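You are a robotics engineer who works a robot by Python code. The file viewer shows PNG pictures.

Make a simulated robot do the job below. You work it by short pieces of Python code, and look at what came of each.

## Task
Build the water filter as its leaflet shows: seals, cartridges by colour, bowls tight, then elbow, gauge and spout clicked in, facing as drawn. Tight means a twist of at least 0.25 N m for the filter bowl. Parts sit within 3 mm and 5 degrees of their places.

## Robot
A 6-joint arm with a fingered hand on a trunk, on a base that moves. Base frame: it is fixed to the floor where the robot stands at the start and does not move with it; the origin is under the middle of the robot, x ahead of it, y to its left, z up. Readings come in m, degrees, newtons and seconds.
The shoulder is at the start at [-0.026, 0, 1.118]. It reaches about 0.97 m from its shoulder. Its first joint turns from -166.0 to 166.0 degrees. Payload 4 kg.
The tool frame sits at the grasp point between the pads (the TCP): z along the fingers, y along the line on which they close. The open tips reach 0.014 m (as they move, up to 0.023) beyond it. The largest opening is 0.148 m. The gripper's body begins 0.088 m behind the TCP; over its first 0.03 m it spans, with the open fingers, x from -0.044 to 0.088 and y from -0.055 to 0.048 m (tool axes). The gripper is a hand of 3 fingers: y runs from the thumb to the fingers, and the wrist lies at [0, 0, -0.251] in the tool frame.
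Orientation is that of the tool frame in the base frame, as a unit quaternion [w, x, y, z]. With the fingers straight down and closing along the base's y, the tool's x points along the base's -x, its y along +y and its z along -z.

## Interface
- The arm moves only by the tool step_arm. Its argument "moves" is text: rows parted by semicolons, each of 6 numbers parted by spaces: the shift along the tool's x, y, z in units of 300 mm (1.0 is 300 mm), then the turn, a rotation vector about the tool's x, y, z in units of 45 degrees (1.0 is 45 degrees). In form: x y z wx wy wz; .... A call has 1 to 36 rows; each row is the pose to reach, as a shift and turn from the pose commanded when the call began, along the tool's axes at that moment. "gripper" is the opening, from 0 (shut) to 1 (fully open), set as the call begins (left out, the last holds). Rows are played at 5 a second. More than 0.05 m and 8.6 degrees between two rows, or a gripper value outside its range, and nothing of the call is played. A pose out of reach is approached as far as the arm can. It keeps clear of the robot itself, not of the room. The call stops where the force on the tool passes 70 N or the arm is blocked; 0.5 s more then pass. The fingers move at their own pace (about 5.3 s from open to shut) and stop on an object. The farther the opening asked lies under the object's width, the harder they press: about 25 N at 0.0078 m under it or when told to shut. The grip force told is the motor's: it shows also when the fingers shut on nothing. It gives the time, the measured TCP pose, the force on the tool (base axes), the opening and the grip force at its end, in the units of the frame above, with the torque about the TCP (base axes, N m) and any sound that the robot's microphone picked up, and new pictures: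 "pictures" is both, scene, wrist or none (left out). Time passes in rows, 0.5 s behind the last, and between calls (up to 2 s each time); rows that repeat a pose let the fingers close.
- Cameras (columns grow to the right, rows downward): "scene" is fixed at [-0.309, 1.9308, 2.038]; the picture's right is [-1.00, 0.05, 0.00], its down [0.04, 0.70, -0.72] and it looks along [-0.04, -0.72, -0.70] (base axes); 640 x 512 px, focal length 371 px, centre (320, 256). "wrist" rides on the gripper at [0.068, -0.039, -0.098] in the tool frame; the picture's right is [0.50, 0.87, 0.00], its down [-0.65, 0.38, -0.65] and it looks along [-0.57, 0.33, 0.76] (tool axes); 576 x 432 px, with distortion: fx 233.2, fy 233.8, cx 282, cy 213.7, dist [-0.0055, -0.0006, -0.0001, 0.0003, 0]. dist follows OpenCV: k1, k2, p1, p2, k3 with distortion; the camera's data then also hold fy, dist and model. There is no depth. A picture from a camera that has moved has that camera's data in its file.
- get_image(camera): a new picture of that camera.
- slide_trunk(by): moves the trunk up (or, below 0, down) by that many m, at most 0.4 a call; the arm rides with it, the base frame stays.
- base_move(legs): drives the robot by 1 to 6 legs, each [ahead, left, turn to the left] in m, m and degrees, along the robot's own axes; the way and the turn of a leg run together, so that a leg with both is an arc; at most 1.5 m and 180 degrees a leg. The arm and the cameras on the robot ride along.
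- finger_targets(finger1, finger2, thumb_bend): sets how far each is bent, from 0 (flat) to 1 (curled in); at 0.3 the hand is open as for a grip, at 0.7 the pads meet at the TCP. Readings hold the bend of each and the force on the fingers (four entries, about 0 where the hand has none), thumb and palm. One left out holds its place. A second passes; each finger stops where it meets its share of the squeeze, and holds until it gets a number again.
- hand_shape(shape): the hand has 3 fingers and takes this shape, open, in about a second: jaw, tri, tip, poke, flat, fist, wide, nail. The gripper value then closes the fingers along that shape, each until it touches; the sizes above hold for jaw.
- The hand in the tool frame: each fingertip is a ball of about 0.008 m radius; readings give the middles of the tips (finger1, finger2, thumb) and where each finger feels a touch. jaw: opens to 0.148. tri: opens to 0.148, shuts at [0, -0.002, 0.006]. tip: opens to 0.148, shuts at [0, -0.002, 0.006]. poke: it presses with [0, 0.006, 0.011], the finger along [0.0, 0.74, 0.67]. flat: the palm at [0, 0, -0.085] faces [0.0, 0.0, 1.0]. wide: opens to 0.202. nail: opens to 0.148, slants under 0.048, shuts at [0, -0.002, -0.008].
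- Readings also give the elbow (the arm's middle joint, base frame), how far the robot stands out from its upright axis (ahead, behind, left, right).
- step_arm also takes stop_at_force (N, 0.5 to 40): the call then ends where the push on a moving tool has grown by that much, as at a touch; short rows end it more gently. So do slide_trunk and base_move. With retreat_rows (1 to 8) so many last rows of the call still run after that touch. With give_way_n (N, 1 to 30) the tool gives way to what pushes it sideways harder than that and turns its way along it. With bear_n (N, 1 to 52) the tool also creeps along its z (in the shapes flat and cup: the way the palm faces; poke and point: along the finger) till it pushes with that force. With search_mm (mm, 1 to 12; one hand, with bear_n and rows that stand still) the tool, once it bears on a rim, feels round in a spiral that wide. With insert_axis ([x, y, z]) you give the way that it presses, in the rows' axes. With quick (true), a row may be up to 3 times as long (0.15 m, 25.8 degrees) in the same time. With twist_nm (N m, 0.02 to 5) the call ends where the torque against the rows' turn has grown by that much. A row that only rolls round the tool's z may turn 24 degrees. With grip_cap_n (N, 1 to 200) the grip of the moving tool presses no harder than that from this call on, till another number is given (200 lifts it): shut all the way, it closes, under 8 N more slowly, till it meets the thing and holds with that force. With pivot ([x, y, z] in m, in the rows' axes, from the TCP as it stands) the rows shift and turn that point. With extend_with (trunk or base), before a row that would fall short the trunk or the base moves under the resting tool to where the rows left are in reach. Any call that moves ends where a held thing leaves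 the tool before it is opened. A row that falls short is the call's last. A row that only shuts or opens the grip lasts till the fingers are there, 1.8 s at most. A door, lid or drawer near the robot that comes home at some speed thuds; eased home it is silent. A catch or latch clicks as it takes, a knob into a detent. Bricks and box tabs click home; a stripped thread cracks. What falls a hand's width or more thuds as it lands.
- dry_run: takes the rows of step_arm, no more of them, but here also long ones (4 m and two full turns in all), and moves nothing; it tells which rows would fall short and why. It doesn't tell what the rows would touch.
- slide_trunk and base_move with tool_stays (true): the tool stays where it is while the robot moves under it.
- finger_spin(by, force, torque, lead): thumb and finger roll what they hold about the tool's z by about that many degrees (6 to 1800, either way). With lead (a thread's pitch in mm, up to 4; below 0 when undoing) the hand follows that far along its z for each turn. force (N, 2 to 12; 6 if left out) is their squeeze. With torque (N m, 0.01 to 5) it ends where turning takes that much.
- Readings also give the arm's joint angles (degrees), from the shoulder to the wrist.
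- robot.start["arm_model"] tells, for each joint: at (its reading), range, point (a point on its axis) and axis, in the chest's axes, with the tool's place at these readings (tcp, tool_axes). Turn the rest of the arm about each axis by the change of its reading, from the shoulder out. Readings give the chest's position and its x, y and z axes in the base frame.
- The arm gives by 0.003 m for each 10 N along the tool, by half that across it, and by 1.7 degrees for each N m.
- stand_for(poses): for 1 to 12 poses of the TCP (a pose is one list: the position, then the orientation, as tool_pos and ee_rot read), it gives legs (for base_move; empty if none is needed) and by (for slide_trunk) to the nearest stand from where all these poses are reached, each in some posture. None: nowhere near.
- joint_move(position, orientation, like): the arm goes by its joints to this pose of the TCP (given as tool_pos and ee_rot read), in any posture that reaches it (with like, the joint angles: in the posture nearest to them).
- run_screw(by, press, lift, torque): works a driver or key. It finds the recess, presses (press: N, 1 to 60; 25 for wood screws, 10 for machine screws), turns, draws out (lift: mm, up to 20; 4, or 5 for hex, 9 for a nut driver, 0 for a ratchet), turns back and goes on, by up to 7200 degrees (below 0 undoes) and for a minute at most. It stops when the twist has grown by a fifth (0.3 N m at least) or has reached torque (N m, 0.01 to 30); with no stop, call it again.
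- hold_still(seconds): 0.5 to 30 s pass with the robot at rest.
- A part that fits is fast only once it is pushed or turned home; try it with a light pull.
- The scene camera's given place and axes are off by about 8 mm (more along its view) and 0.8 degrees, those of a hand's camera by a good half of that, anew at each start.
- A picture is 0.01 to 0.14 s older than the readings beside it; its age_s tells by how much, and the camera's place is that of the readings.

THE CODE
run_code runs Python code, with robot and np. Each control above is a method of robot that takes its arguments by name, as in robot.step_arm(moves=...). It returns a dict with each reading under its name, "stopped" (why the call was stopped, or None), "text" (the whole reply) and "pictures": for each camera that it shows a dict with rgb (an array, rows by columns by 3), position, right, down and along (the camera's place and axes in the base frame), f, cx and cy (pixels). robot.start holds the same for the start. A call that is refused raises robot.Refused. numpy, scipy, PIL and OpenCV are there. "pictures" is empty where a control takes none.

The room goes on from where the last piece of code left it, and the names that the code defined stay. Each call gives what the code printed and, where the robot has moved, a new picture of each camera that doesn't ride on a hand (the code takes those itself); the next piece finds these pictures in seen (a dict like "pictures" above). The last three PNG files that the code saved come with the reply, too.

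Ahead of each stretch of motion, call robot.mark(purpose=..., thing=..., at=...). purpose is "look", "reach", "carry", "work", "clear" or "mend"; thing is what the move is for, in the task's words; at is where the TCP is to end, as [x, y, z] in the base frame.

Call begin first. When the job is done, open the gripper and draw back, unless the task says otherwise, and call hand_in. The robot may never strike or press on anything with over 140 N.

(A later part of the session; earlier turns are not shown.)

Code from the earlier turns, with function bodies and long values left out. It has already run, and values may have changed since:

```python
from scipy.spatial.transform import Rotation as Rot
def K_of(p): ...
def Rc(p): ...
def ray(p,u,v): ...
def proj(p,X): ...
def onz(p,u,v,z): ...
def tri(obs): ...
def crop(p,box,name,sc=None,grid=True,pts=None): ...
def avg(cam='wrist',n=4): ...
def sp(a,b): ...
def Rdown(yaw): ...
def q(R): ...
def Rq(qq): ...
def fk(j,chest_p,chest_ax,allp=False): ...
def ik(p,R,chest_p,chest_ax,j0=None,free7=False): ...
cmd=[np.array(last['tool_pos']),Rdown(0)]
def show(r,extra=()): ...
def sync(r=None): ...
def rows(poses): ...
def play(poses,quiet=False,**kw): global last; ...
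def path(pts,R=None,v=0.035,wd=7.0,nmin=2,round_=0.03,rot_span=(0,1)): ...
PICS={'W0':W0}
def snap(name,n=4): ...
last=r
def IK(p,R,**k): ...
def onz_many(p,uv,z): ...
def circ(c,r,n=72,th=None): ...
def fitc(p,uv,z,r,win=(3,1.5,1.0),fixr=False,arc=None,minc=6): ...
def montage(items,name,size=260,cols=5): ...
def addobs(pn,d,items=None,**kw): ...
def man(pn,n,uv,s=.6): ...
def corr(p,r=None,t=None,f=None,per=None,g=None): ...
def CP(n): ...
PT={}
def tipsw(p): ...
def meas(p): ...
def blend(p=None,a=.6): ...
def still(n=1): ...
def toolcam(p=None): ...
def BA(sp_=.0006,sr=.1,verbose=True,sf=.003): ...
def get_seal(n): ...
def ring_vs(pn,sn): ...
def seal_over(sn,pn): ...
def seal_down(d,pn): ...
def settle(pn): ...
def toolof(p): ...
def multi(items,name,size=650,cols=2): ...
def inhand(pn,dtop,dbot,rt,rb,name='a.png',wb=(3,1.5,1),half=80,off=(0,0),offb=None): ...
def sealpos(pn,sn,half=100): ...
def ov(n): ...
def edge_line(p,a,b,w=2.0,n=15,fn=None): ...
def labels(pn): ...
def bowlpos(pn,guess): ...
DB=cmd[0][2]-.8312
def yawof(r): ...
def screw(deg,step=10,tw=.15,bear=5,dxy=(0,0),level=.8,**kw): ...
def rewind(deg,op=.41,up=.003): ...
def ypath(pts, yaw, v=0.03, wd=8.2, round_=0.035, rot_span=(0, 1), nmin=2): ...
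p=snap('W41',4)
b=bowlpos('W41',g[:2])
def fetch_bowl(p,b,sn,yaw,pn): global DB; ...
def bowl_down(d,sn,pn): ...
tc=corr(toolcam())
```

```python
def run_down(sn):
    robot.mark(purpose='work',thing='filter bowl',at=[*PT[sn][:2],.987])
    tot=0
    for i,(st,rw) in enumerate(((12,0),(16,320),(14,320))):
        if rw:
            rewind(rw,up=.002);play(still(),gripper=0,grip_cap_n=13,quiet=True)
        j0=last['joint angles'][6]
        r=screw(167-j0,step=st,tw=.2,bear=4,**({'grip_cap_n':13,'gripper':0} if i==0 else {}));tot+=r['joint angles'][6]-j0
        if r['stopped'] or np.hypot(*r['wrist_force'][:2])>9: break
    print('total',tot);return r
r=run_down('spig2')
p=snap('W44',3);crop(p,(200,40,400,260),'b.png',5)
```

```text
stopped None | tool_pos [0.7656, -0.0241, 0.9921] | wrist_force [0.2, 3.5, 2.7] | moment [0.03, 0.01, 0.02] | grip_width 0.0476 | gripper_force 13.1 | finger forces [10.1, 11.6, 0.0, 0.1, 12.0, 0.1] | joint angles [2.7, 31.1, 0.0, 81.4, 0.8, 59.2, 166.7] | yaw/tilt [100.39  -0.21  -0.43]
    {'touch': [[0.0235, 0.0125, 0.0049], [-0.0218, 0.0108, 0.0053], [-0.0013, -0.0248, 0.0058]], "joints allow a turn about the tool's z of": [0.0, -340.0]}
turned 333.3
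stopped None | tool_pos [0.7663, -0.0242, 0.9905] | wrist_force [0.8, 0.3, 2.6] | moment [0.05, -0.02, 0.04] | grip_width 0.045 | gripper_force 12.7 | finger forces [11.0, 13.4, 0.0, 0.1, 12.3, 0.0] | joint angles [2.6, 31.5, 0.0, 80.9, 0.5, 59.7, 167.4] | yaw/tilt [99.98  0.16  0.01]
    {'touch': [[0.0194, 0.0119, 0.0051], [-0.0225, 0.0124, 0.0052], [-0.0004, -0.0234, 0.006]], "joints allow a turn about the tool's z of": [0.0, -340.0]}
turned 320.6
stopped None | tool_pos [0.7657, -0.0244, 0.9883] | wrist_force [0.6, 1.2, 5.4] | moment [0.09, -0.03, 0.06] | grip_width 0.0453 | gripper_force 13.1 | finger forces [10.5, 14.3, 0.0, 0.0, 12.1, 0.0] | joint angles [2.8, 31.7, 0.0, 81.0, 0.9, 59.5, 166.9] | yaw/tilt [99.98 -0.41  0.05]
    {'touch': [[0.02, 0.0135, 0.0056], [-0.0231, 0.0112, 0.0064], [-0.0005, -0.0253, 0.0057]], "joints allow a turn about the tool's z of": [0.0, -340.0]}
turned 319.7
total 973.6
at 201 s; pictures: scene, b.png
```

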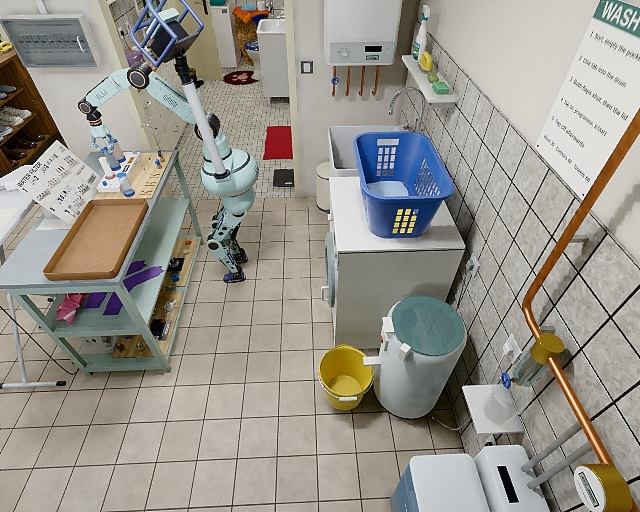

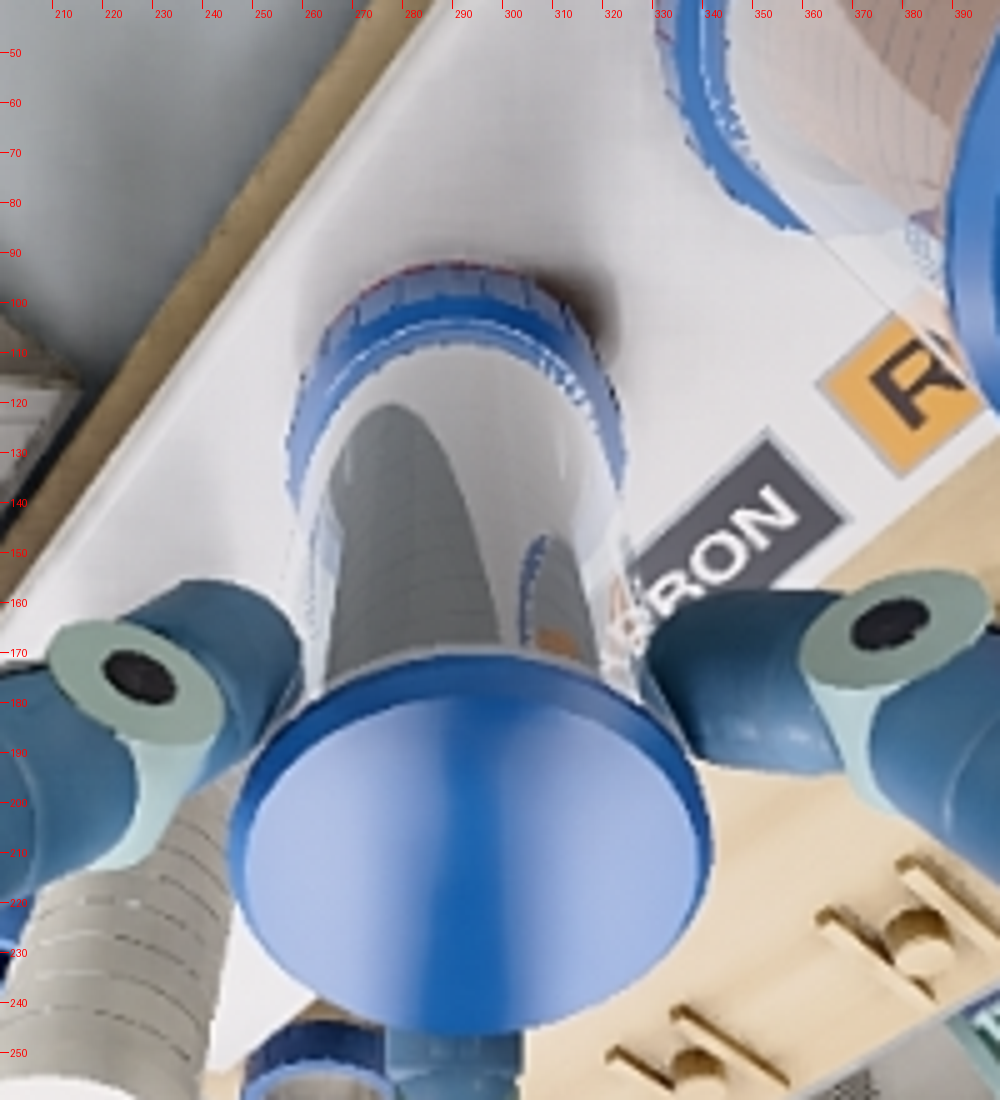

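```python
def tighten():
    rewind(280,up=.001);play(still(),gripper=0,grip_cap_n=16,quiet=True)
    return screw(216,step=6,tw=.4,bear=4)
r=tighten()
```

```text
stopped stopped in row 23: the torque grew by the amount asked; the commanded pose is now the measured one | tool_pos [0.7644, -0.0236, 0.9878] | wrist_force [0.4, 0.3, 0.3] | moment [-0.02, 0.01, 0.4] | grip_width 0.0447 | gripper_force 15.7 | finger forces [16.2, 14.5, 0.0, 0.1, 14.5, 0.0] | joint angles [2.7, 31.4, 0.0, 81.5, 0.6, 59.1, 17.2] | yaw/tilt [-110.2     0.23   -0.12]
    {'touch': [[0.0245, 0.0117, 0.0063], [-0.0188, 0.0142, 0.0058], [-0.0002, -0.0239, 0.0054]], "joints allow a turn about the tool's z of": [150.0, -190.0], 'stopped in row 23': 'the torque grew by the amount asked; the commanded pose is now the measured one'}
turned 130.1
at 211 s; pictures: scene
```

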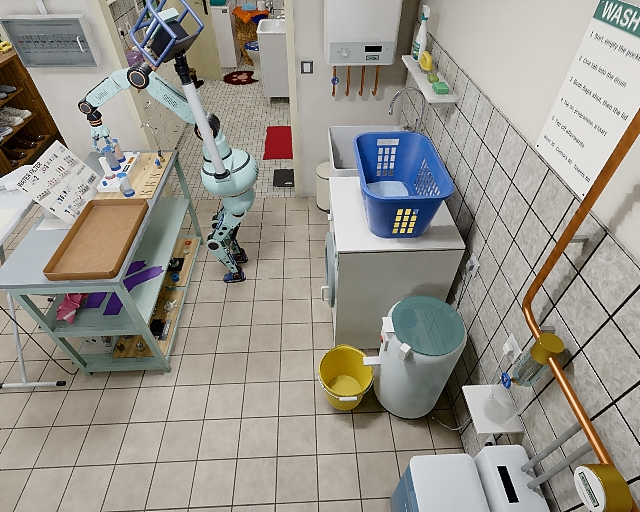

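```python
robot.mark(purpose='clear',thing='filter bowl',at=[*cmd[0][:2],1.04])
r=play(still(2),gripper=0.47,quiet=True);blend(a=.6)
g=PT['bowl1']
robot.mark(purpose='reach',thing='filter bowl',at=[g[0],g[1],.944])
r=play(ypath([[*cmd[0][:2],1.05],[g[0],g[1],1.04],[g[0],g[1],.982]],83,rot_span=(.03,1)))
p=snap('W45',4);crop(p,(0,0,576,432),'a.png',2);b=bowlpos('W45',g[:2]);print(b-toolof(p))
```

```text
stopped None | tool_pos [0.6378, 0.1821, 0.9827] | wrist_force [-0.1, -0.1, 0.2] | moment [0.04, 0.0, 0.0] | grip_width 0.0691 | gripper_force 0.1 | finger forces [0.1, 0.1, 0.1, 0.0, 0.0, 0.0] | joint angles [-22.6, 20.5, 0.0, 103.3, -4.1, 49.3, -147.6] | yaw/tilt [82.87  0.26  0.23]
    {"joints allow a turn about the tool's z of": [320.0, -20.0]}
bowl [0.6408 0.1831 0.954 ] 0.02577729865915125 0.7361111111111112
[ 0.      0.0005 -0.0283]
at 219 s; pictures: scene, a.png, c.png
```

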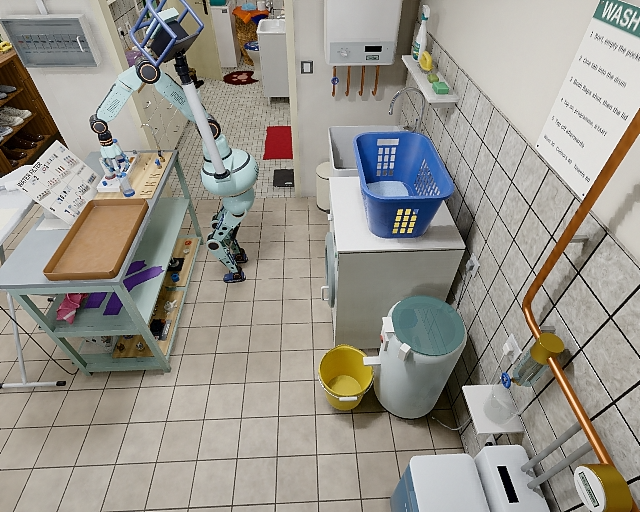

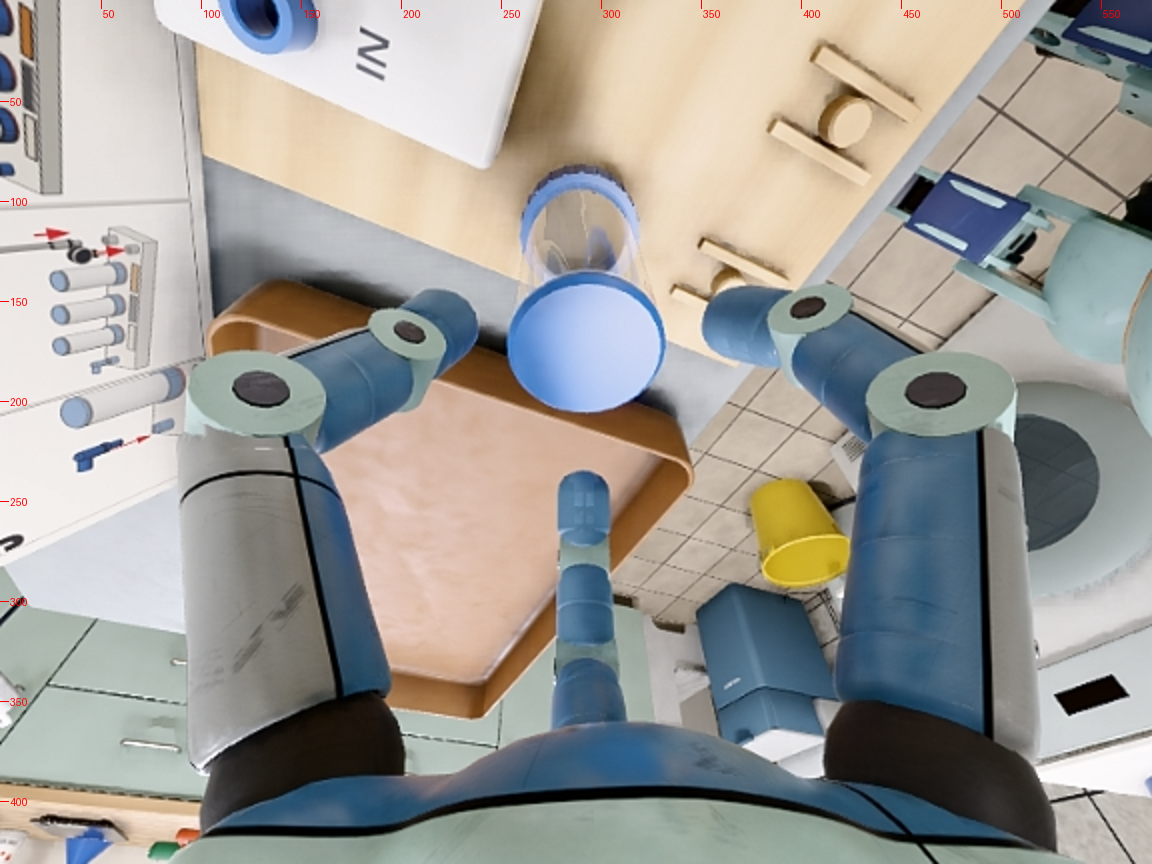

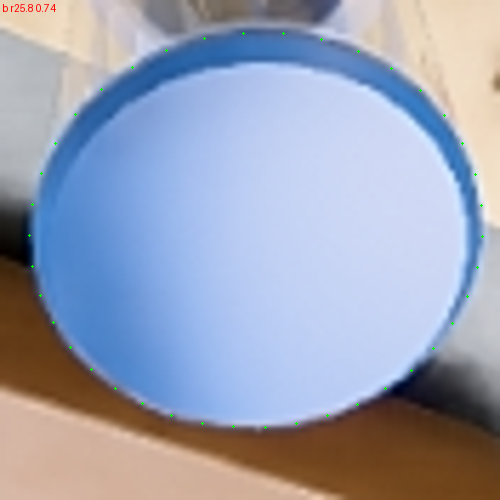

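```python
d=fetch_bowl(p,b,'spig1',83,'W46')
```

```text
stopped None | tool_pos [0.6402, 0.1815, 0.9439] | wrist_force [-0.5, 0.3, -0.3] | moment [0.01, 0.02, -0.02] | grip_width 0.0691 | gripper_force 0.0 | finger forces [0.0, 0.0, 0.0, 0.0, 0.0, 0.1] | joint angles [-22.2, 23.6, 0.0, 105.5, -4.1, 43.3, -147.8] | yaw/tilt [82.78 -0.33 -0.14]
    {"joints allow a turn about the tool's z of": [320.0, -20.0]}
stopped None | tool_pos [0.6403, 0.1816, 0.9437] | wrist_force [0.0, 0.5, -0.1] | moment [-0.02, 0.04, 0.03] | grip_width 0.0465 | gripper_force 21.4 | finger forces [20.3, 19.2, 0.0, 0.0, 20.5, 0.0] | joint angles [-22.2, 23.6, 0.0, 105.5, -4.1, 43.2, -147.7] | yaw/tilt [82.78 -0.33 -0.14]
    {'mean force': [-0.02, -0.01, 0.18], 'touch': [[0.0207, 0.0151, 0.0059], [-0.0229, 0.012, 0.0055], [0.0008, -0.0245, 0.0051]], "joints allow a turn about the tool's z of": [320.0, -20.0]}
stopped None | tool_pos [0.7665, 0.0629, 1.1068] | wrist_force [-0.3, 0.1, -0.6] | moment [0.02, -0.01, 0.01] | grip_width 0.0468 | gripper_force 21.7 | finger forces [20.0, 18.4, 0.0, 0.1, 20.4, 0.0] | joint angles [-6.4, 26.4, 0.0, 70.0, -0.6, 75.4, -166.3] | yaw/tilt [82.78 -0.33 -0.14]
    {'touch': [[0.0224, 0.0126, 0.0059], [-0.0232, 0.0109, 0.005], [0.0017, -0.0248, 0.0053]], "joints allow a turn about the tool's z of": [330.0, 0.0]}
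tool [0.7669 0.0634 1.1055] read [0.7665 0.0629 1.1068] cmd [0.7667 0.0645 1.108 ] top [-2.1153  3.921  10.2   ] bot [  -0.2148    1.788  -113.15  ] 0.6 0.73
shift [ 0.     -0.0007]
at 227 s; pictures: scene, b.png
```

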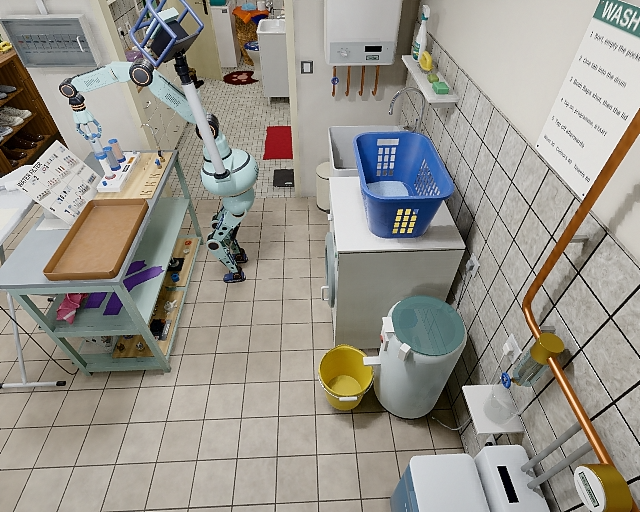

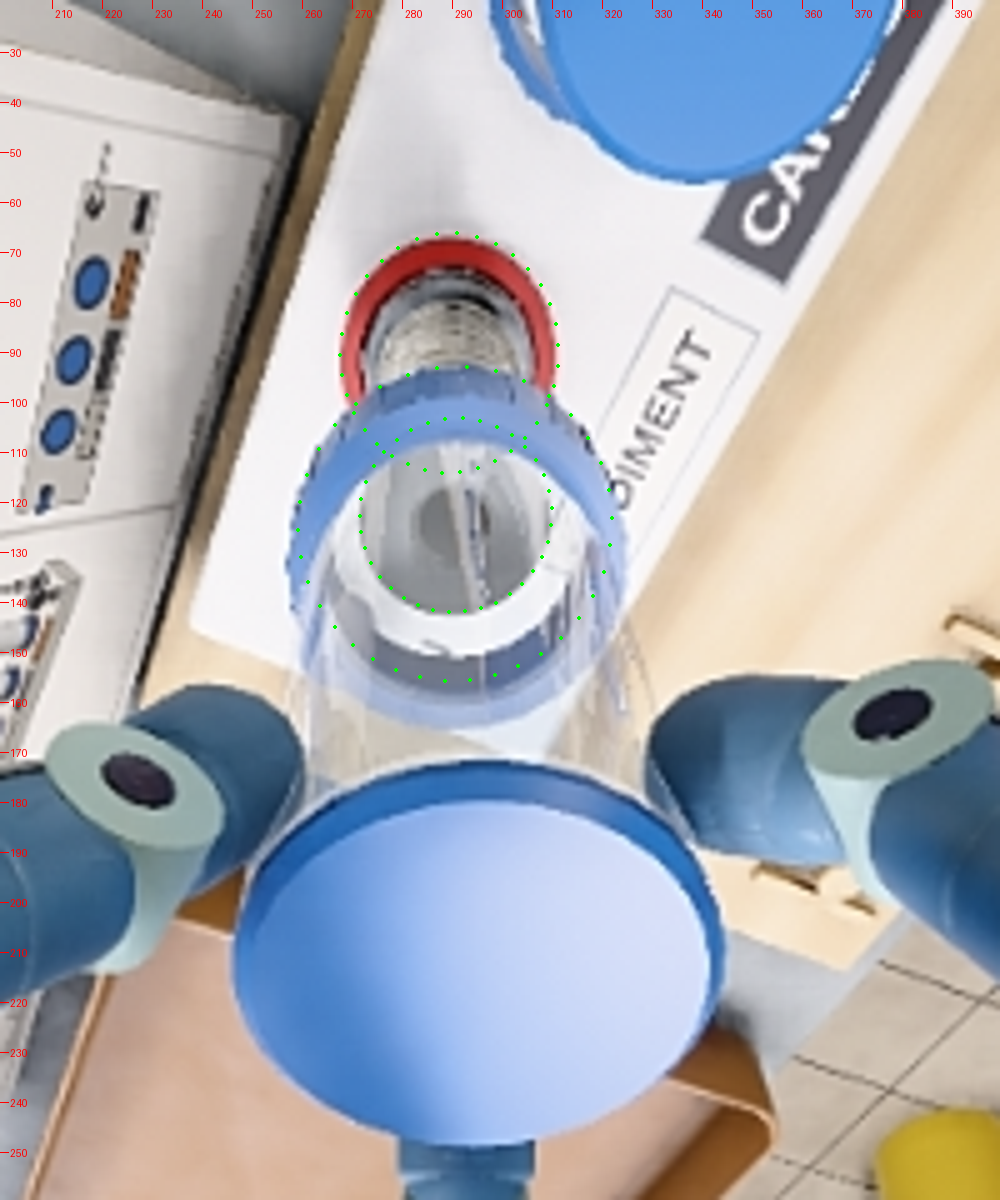

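```python
cmd[0][2]=1.1065
bowl_down(np.array([.0003,-.0004]),'spig1','W47')
```

```text
stopped None | tool_pos [0.7667, 0.0648, 1.0058] | wrist_force [-0.2, 0.1, -0.8] | moment [0.04, -0.02, 0.01] | grip_width 0.0468 | gripper_force 22.2 | finger forces [19.3, 18.5, 0.1, 0.0, 20.2, 0.1] | joint angles [-6.3, 31.0, 0.0, 79.2, -0.7, 61.7, -166.2] | yaw/tilt [82.78 -0.33 -0.14]
    {'touch': [[0.0203, 0.0131, 0.006], [-0.0235, 0.0115, 0.0053], [0.0006, -0.0247, 0.0056]], "joints allow a turn about the tool's z of": [330.0, 0.0]}
tool [0.7686 0.0637 1.0051] read [0.7667 0.0648 1.0058] cmd [0.767  0.0641 1.005 ] top [-1.5717  4.1391 10.2   ] bot [  -0.0767    1.5214 -113.15  ] 0.52 0.83
seal [0.7683 0.0648 0.871 ] 0.9714285714285714
shift [-0.001  -0.0006]
stopped stopped in row 8: the force on the tool changed by as much as was asked; the commanded pose now lies on the row's line, as far along as the tool got | tool_pos [0.766, 0.0635, 0.9956] | wrist_force [0.8, 0.3, 1.1] | moment [0.03, 0.0, 0.05] | grip_width 0.0468 | gripper_force 22.4 | finger forces [19.4, 19.1, 0.0, 0.1, 21.4, 0.0] | joint angles [-6.3, 31.5, 0.0, 80.2, -0.7, 60.0, -166.2] | yaw/tilt [82.94 -0.34 -0.3 ]
    {'touch': [[0.0211, 0.0131, 0.0051], [-0.0232, 0.0112, 0.0053], [0.001, -0.0247, 0.005]], "joints allow a turn about the tool's z of": [330.0, 0.0], 'stopped in row 8': "the force on the tool changed by as much as was asked; the commanded pose now lies on the row's line, as far along as the tool got"}
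[0.767  0.0641 0.9936] bottom z 0.8814520994514945
at 231 s; pictures: scene, b.png
```

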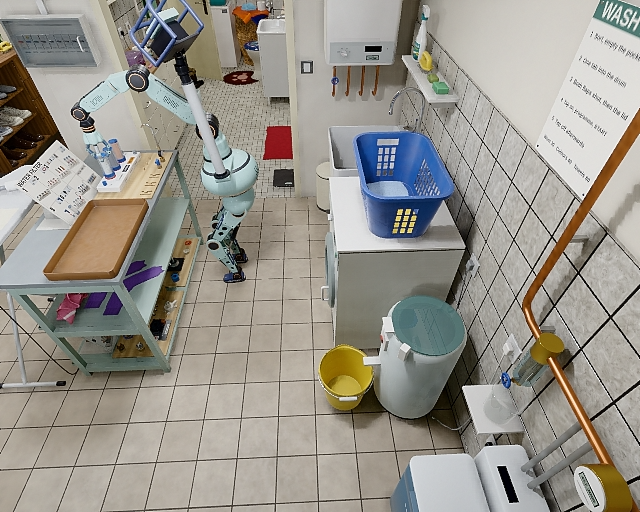

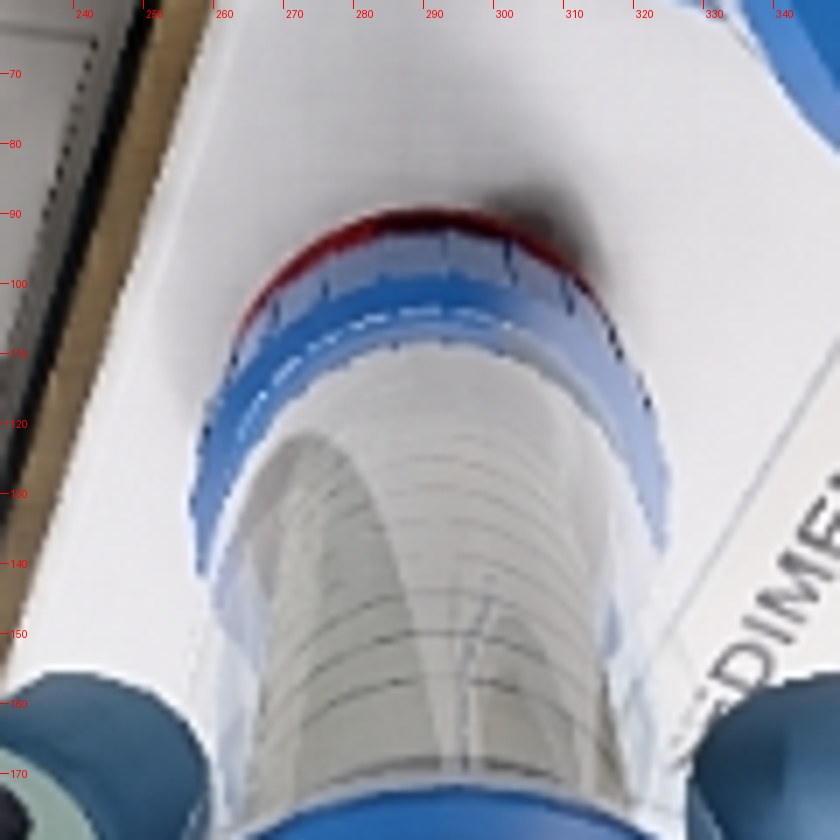

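```python
r=run_down('spig1')
p=snap('W48',4)
if not r['stopped'] and np.hypot(*r['wrist_force'][:2])<9:
    r=tighten()
p=snap('W49',6);crop(p,(0,0,576,432),'a.png',2);crop(PICS['W48'],(0,0,576,432),'b.png',2)
```

```text
stopped None | tool_pos [0.766, 0.0649, 0.9925] | wrist_force [0.9, 0.3, 3.0] | moment [0.0, 0.01, 0.05] | grip_width 0.0471 | gripper_force 13.3 | finger forces [11.2, 12.5, 0.1, 0.0, 13.1, 0.1] | joint angles [-6.4, 31.7, 0.0, 80.3, -1.0, 59.8, 167.6] | yaw/tilt [109.38   0.05  -0.32]
    {'touch': [[0.0207, 0.0123, 0.0064], [-0.0231, 0.0115, 0.0057], [0.0013, -0.0257, 0.0052]], "joints allow a turn about the tool's z of": [0.0, -340.0]}
turned 333.8
stopped None | tool_pos [0.7662, 0.0636, 0.9913] | wrist_force [1.8, -0.4, 4.6] | moment [0.01, -0.07, 0.01] | grip_width 0.0465 | gripper_force 12.8 | finger forces [10.5, 12.3, 0.1, 0.0, 14.7, 0.0] | joint angles [-6.2, 31.9, 0.0, 80.2, -0.8, 59.9, 167.0] | yaw/tilt [109.63   0.03  -0.16]
    {'touch': [[0.0198, 0.0105, 0.0043], [-0.0229, 0.0131, 0.005], [-0.0011, -0.0254, 0.0063]], "joints allow a turn about the tool's z of": [0.0, -340.0]}
turned 319.7
stopped None | tool_pos [0.7662, 0.0614, 0.989] | wrist_force [3.4, -1.4, 4.8] | moment [0.02, -0.01, 0.04] | grip_width 0.0466 | gripper_force 13.5 | finger forces [11.0, 12.8, 0.0, 0.1, 13.7, 0.0] | joint angles [-6.3, 32.1, 0.0, 80.0, -1.1, 60.1, 166.9] | yaw/tilt [109.95   0.04   0.25]
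    {'touch': [[0.0195, 0.0119, 0.0056], [-0.0225, 0.0118, 0.0051], [0.0003, -0.0254, 0.0051]], "joints allow a turn about the tool's z of": [0.0, -340.0]}
turned 320.0
total 973.5
stopped stopped in row 24: the torque grew by the amount asked; the commanded pose is now the measured one | tool_pos [0.7653, 0.0651, 0.9883] | wrist_force [1.3, 1.9, 0.0] | moment [0.02, 0.01, 0.41] | grip_width 0.0464 | gripper_force 16.5 | finger forces [14.8, 13.3, 0.0, 0.0, 13.2, 0.0] | joint angles [-6.4, 31.8, 0.0, 80.8, -0.9, 59.1, 22.4] | yaw/tilt [-105.6     0.3     0.37]
    {'touch': [[0.0236, 0.0098, 0.0053], [-0.0207, 0.0152, 0.0044], [0.0003, -0.0242, 0.0049]], "joints allow a turn about the tool's z of": [150.0, -190.0], 'stopped in row 24': 'the torque grew by the amount asked; the commanded pose is now the measured one'}
turned 135.2
at 266 s; pictures: scene, a.png, b.png
```

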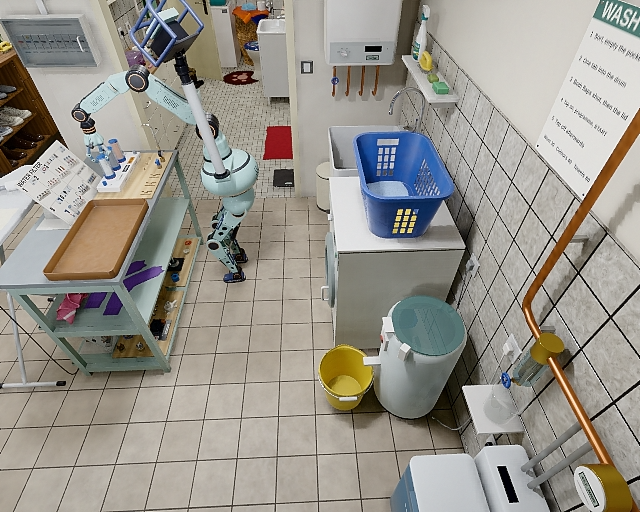

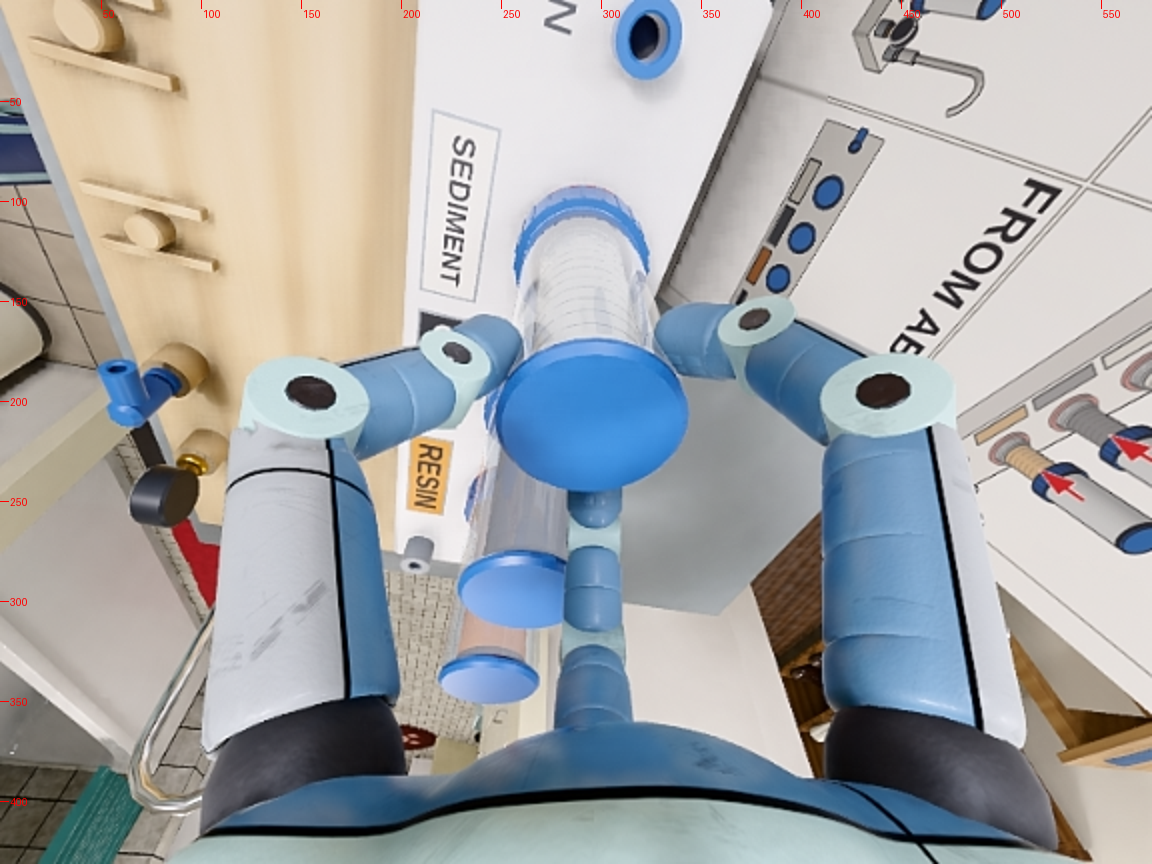

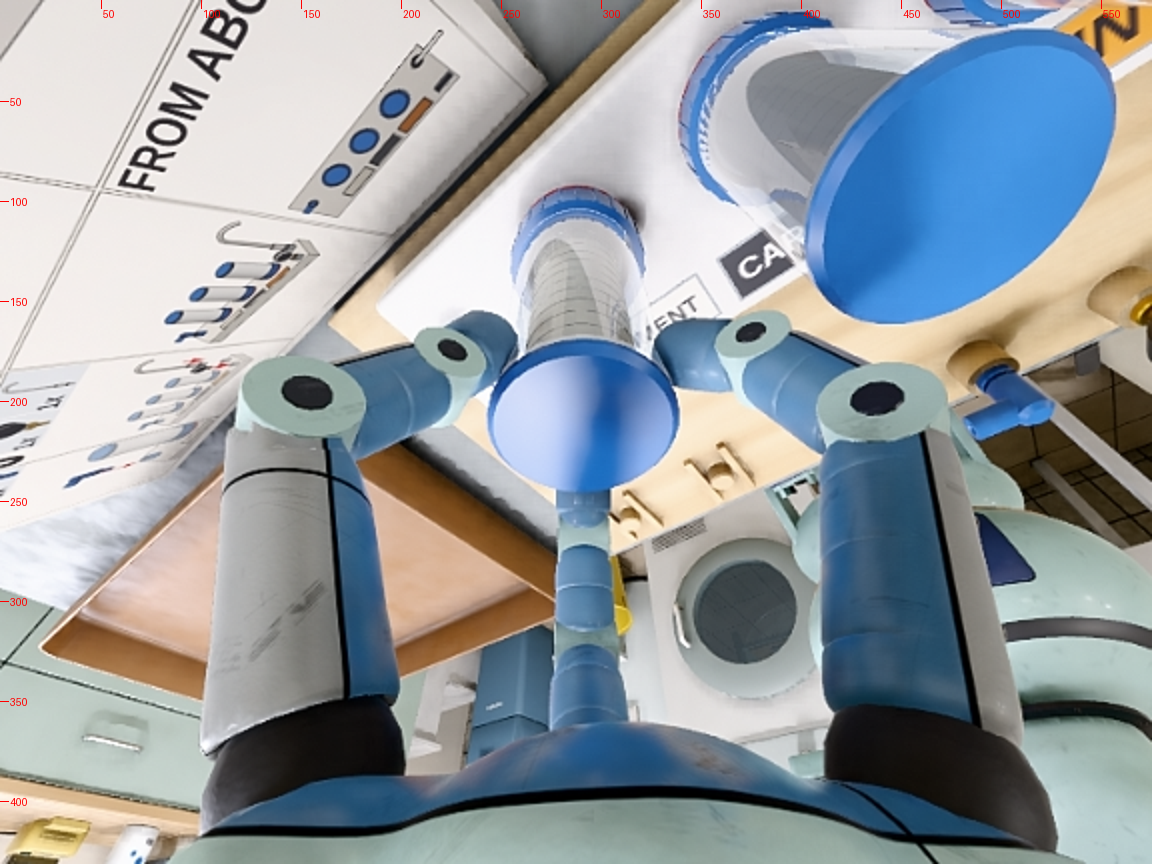

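```python
addobs('W49',{'portE':(324,18)},None,win=(2,1,1)) if False else None
e=tri([(CP('W14'),210.5,334.5),(CP('W17'),203,17),(CP('W49'),61.5,208.5)]);print('elbow top',e)
E0=e[0]
Re=Rot.from_euler('x',-18,degrees=True)*Rdown(-120)
print(IK([*E0[:2],.885],Re),IK([.768,.145,.925],Re))
robot.mark(purpose='clear',thing='filter bowl',at=[*cmd[0][:2],1.04])
r=play(still(2)+path([[*cmd[0][:2],1.025]],v=.02),gripper=0.44,quiet=True);blend(a=.6)
robot.mark(purpose='reach',thing='elbow',at=[E0[0],E0[1],.885])
r=play(path([[cmd[0][0]-.02,cmd[0][1]-.005,1.04],[.66,.01,1.03],[E0[0],E0[1]+.004,.96],[E0[0],E0[1]+.002,.922]],Re,v=.03,round_=.03,rot_span=(.1,.85)),gripper=0.235)
p=snap('W50',6);crop(p,(0,0,576,432),'a.png',2);crop(p,(235,90,355,230),'b.png',9)
```

```text
elbow top (array([ 0.5398, -0.0794,  0.891 ]), [[0.6, -0.5], [-0.9, -1.4], [0.4, 0.5]])
(array([  0.,  19.,   0., 133., -43.,  27.,  70.]), 0.0) (array([-21.,  44.,   0.,  72., -22.,  65.,  62.]), 0.0)
stopped None | tool_pos [0.5395, -0.0765, 0.9229] | wrist_force [0.0, -0.3, -0.6] | moment [-0.02, 0.02, 0.02] | grip_width 0.0355 | gripper_force 0.0 | finger forces [0.0, 0.0, 0.0, 0.0, 0.0, 0.0] | joint angles [-0.1, 13.2, 0.0, 132.3, -35.9, 32.1, 62.1] | yaw/tilt [-121.64  -15.74    9.07]
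    {"joints allow a turn about the tool's z of": [110.0, -230.0]}
at 272 s; pictures: scene, a.png, b.png
```

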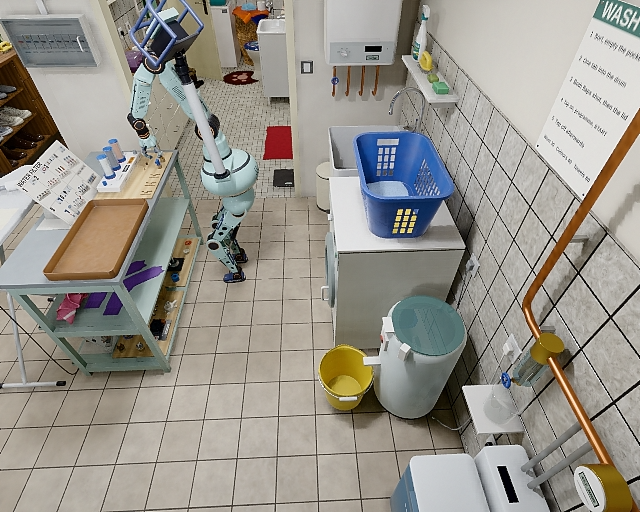

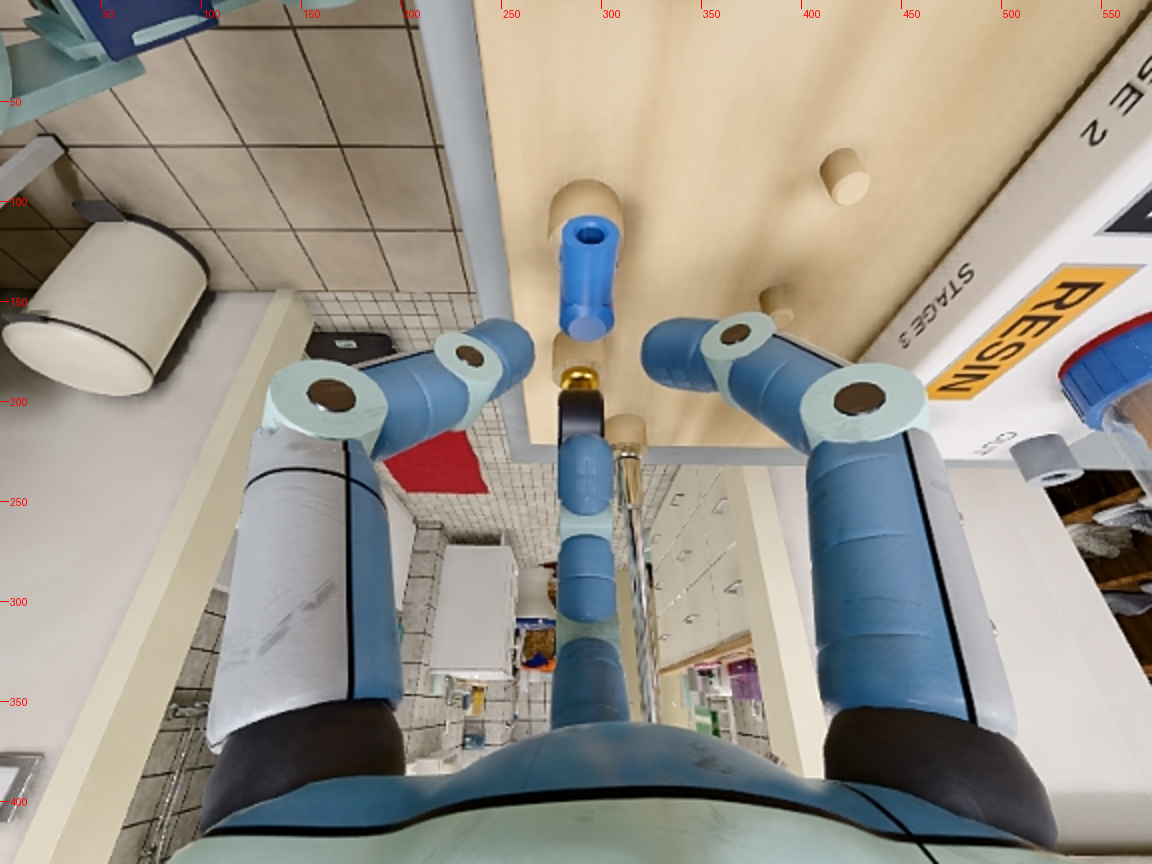

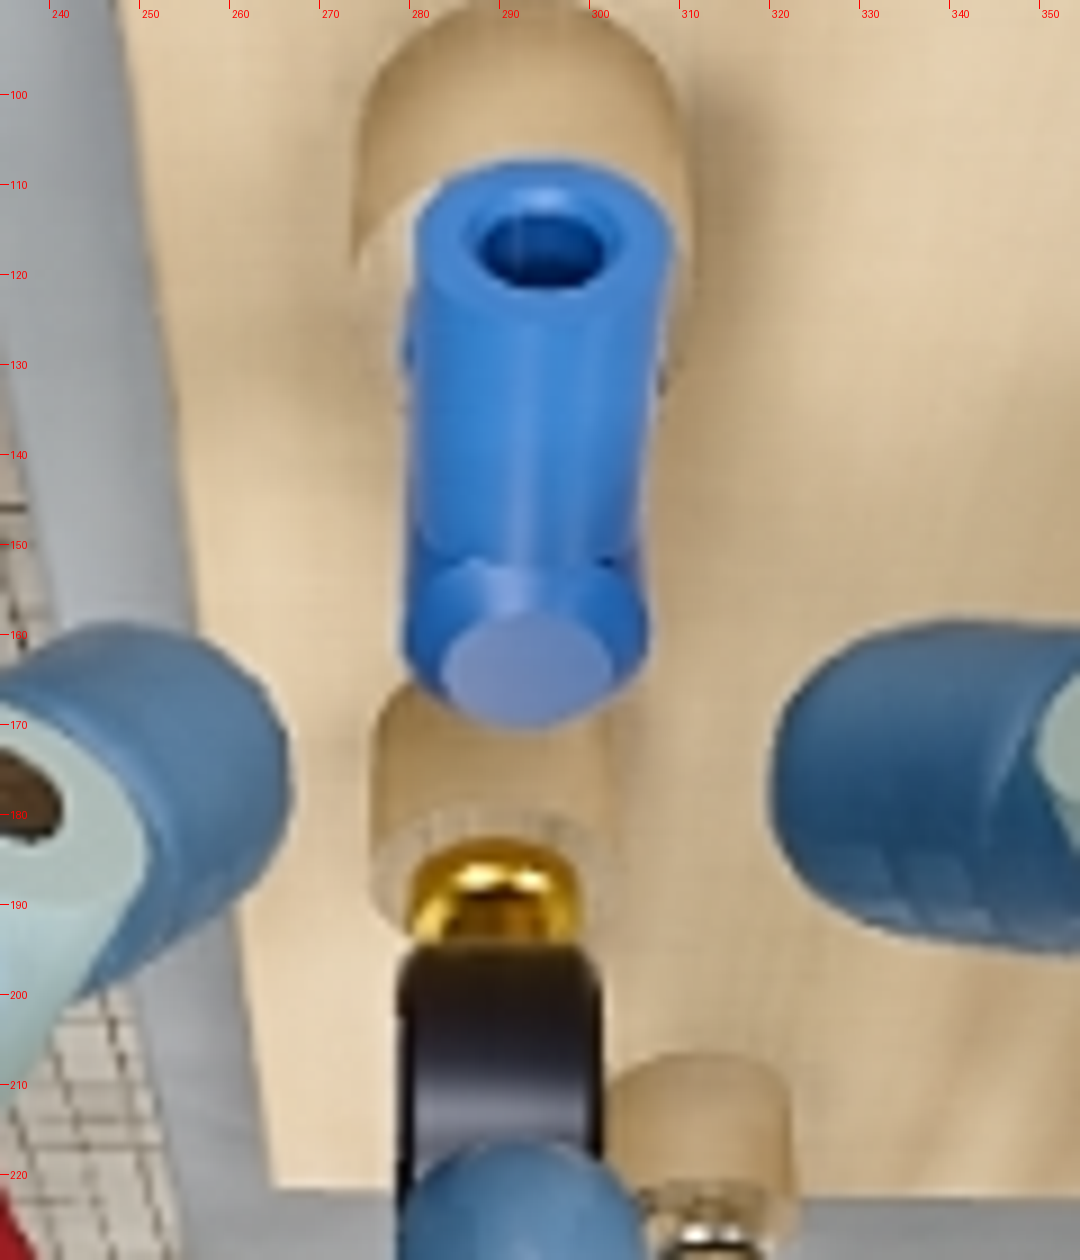

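```python
ET=tri([(CP('W14'),210.5,334.5),(CP('W17'),203,17),(CP('W49'),61.5,208.5),(CP('W50'),293,164)]);print(ET);ET=ET[0]
EM=tri([(CP('W14'),228.5,300.3),(CP('W26'),160,141.5),(CP('W49'),58.5,184),(CP('W50'),294.8,116.3),(CP('W4'),220,266.5)]);print(EM);EM=EM[0]
c=CP('W50');print('tool',toolof(p),onz(c,293,164,ET[2]),onz(c,294.8,116.3,EM[2]))
for n,X,wpx in(('body',ET-[0,0,.003],27.3),('arm',EM,28.7),('stand',ET-[0,0,.04],38)):
    print(n,wpx/233.7*((X-c['position'])@c['along'])/2)
def elb(pn,T=ET):
    c=CP(pn);return np.concatenate([proj(c,circ([*T[:2],z],r_,20)) for z,r_ in((T[2],.0065),(.851,.0145),(.8312,.0145))]+[proj(c,EM)])
multi([('W14',(175,240,283,348),elb('W14')),('W49',(40,155,112,227),elb('W49')),('W48',(465,155,537,227),elb('W48')),('W50',(240,80,348,188),elb('W50'))],'a.png')
```

```text
(array([ 0.54  , -0.0796,  0.8913]), [[0.5, 0.2], [-0.9, -0.9], [0.3, 0.9], [-0.3, -1.5]])
(array([ 0.5401, -0.0526,  0.8819]), [[1.0, 1.6], [-1.2, -0.6], [0.9, 1.0], [-0.8, -0.5], [-0.1, -0.8]])
tool [ 0.5401 -0.0773  0.9224] [ 0.5402 -0.0809  0.8913] [ 0.5406 -0.0529  0.8819]
body 0.008757838006881392
arm 0.00799004922482359
stand 0.013739875792977706
at 272 s; pictures: a.png
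```

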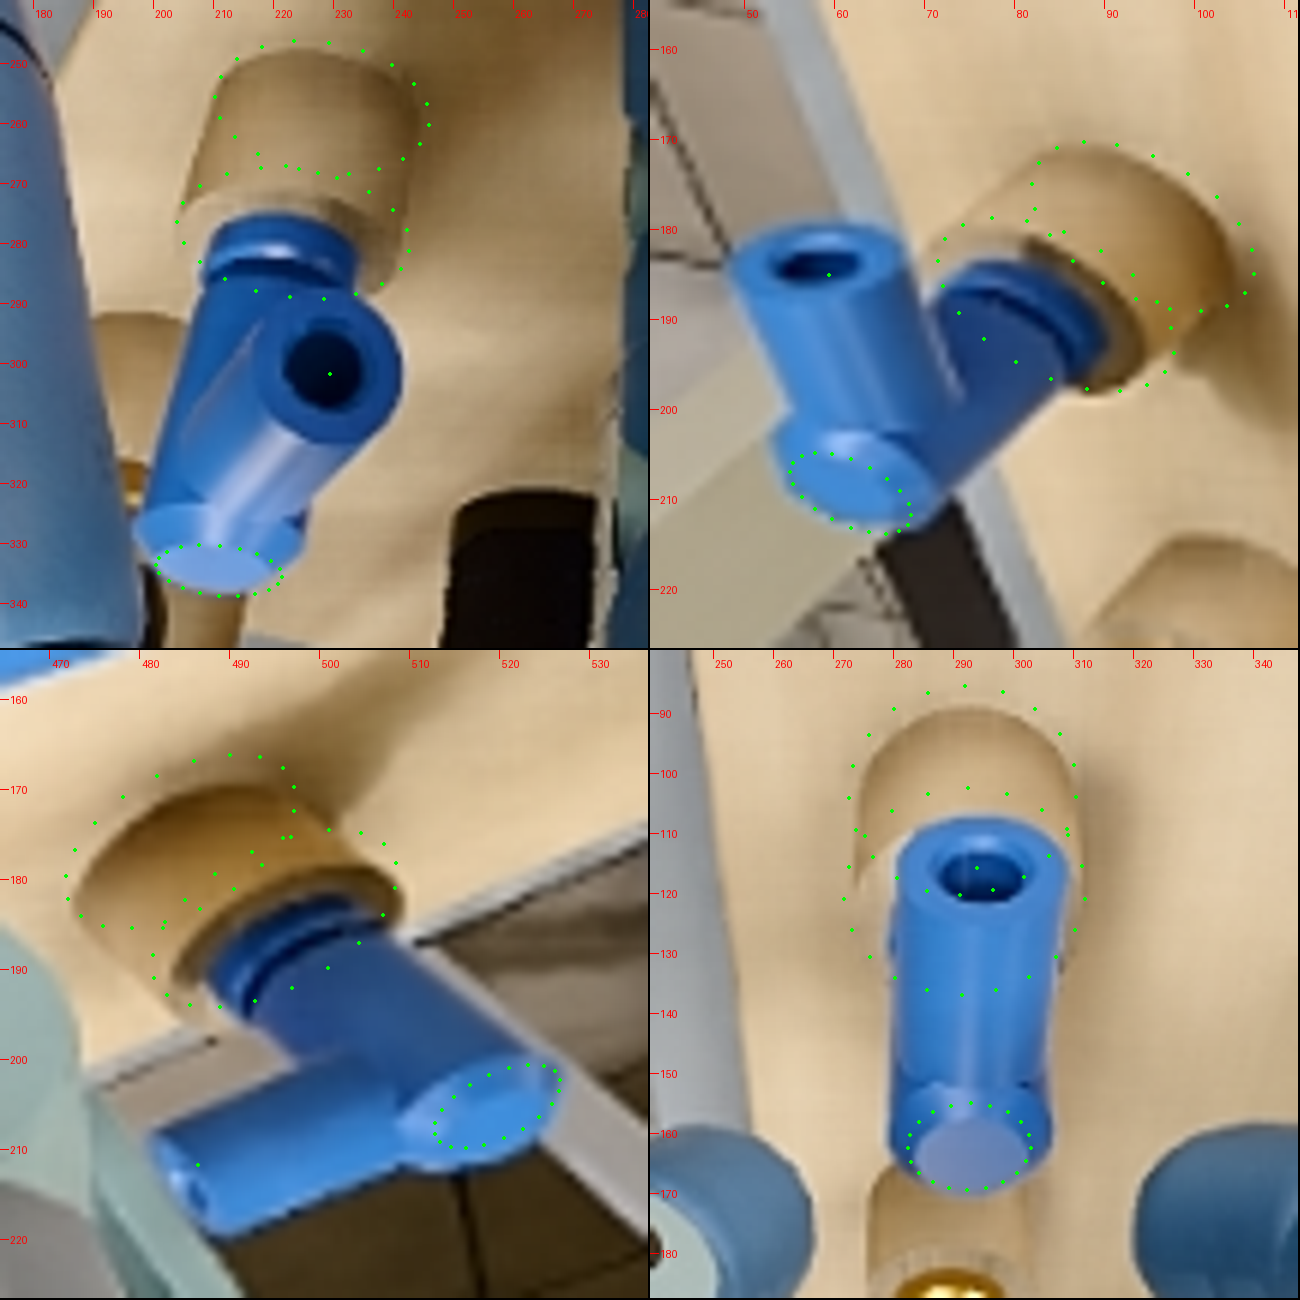

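```python
cmd[0]=toolof(p).copy();cmd[1]=Rot.from_rotvec(.8*(p['tool'][1]*cmd[1].inv()).as_rotvec())*cmd[1]
ge=np.array([.5402,-.0800,.873])-Re.apply([0,0,.0052])
r=play(path([[ge[0],ge[1],.914],ge],Re,v=.012),stop_at_force=3)
p=snap('W51',4)
if not r['stopped']:
    r=play(still(8),gripper=0,grip_cap_n=25);print(r['fingertips'])
p=snap('W52',4);multi([('W51',(240,125,348,233)),('W52',(240,125,348,233))],'a.png');print(toolof(p))
```

```text
stopped None | tool_pos [0.5382, -0.0781, 0.8782] | wrist_force [0.0, 0.3, -0.5] | moment [-0.02, 0.0, -0.01] | grip_width 0.0355 | gripper_force 0.0 | finger forces [0.0, 0.0, 0.0, 0.1, 0.0, 0.0] | joint angles [0.4, 19.9, 0.0, 133.2, -45.0, 25.7, 71.5] | yaw/tilt [-120.95  -15.6     9.09]
    {"joints allow a turn about the tool's z of": [100.0, -240.0]}
stopped None | tool_pos [0.5384, -0.0776, 0.8783] | wrist_force [0.9, 2.5, 0.2] | moment [0.12, -0.02, 0.01] | grip_width 0.0145 | gripper_force 17.7 | finger forces [17.2, 15.6, 0.0, 0.0, 16.6, 0.1] | joint angles [0.4, 19.8, 0.0, 133.3, -44.8, 25.5, 71.3] | yaw/tilt [-121.09  -15.33    9.12]
    {'mean force': [0.25, 0.99, 0.21], 'touch': [[0.0084, 0.0046, 0.0062], [-0.0072, 0.0046, 0.0045], [0.0003, -0.0089, 0.006]], "joints allow a turn about the tool's z of": [100.0, -240.0]}
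[[0.0123, 0.0073, 0.0058], [-0.0129, 0.0067, 0.0055], [-0.0001, -0.0138, 0.0045]]
[ 0.5391 -0.079   0.8782]
at 277 s; pictures: scene, a.png
```

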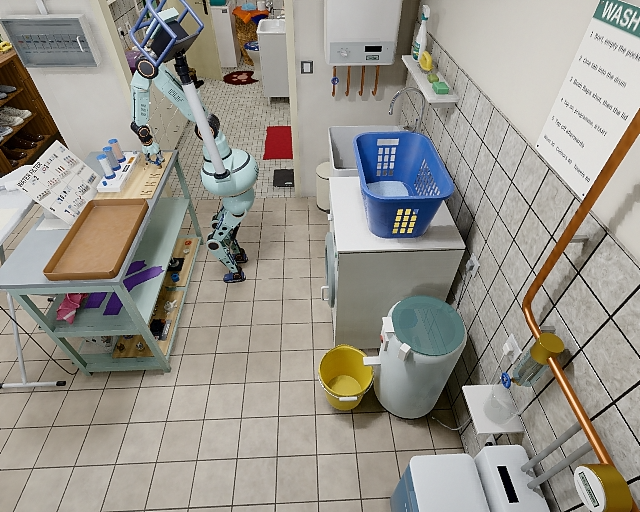

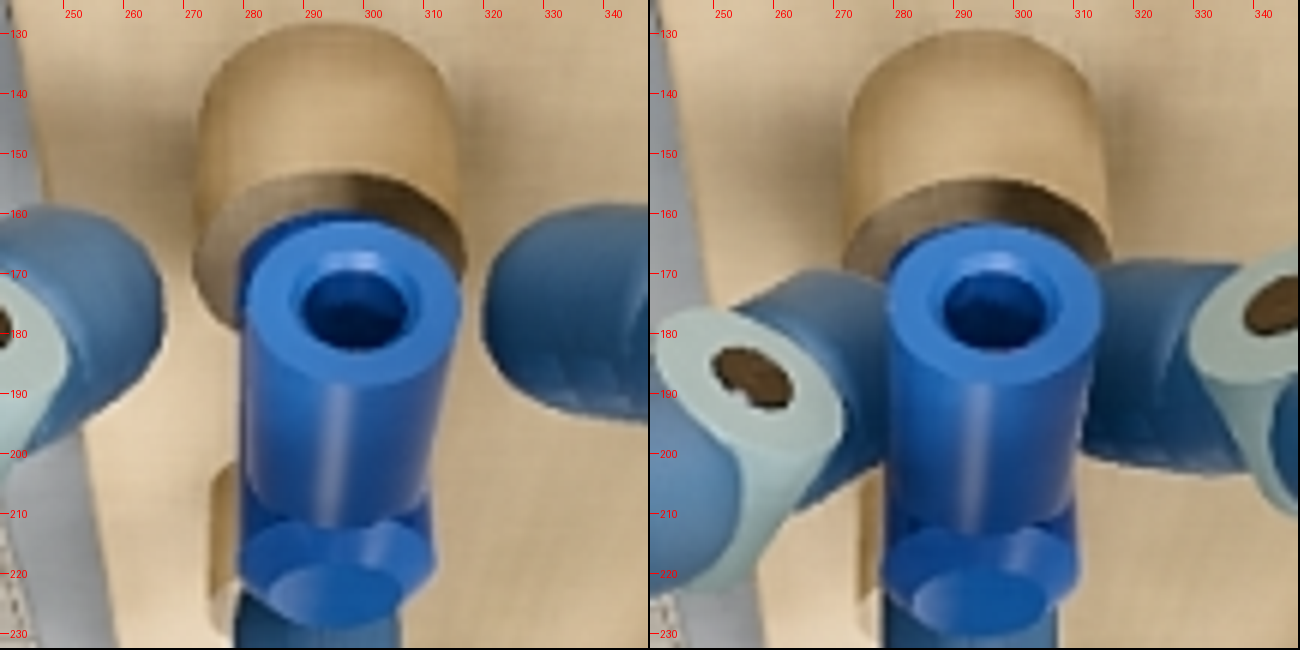

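```python
GE=meas(p);offE=np.array([.5402,-.0807])-GE[:2];print(offE)
t=PT['portE'][:2]-offE
robot.mark(purpose='carry',thing='elbow',at=[*t,.916])
x0,y0=cmd[0][:2]+[.0002,.0004]
r=play(path([[x0,y0,.95],[.67,.145,.975],[t[0],t[1]+.01,.97],[*t,.942]],v=.028,round_=.03))
p=snap('W53',6);c=corr(p);print(toolof(p))
multi([('W53',(240,110,370,240),np.r_[proj(c,circ(PT['portE'],.011,24)),proj(c,circ(PT['portE'],.006,16))])],'a.png',1200,1);crop(p,(0,0,576,432),'b.png',2)
```

```text
[ 0.0014 -0.0024]
stopped None | tool_pos [0.766, 0.1473, 0.9422] | wrist_force [0.2, 0.3, -0.7] | moment [-0.01, 0.0, 0.0] | grip_width 0.015 | gripper_force 16.6 | finger forces [16.7, 16.6, 0.0, 0.1, 15.5, 0.1] | joint angles [-21.4, 42.5, 0.0, 71.5, -21.3, 66.7, 61.3] | yaw/tilt [-121.11  -15.38    9.23]
    {'touch': [[0.0079, 0.0044, 0.0053], [-0.0084, 0.0055, 0.0037], [-0.0003, -0.0091, 0.0053]], "joints allow a turn about the tool's z of": [110.0, -230.0]}
[0.7673 0.1479 0.9428]
at 281 s; pictures: scene, a.png, b.png
```

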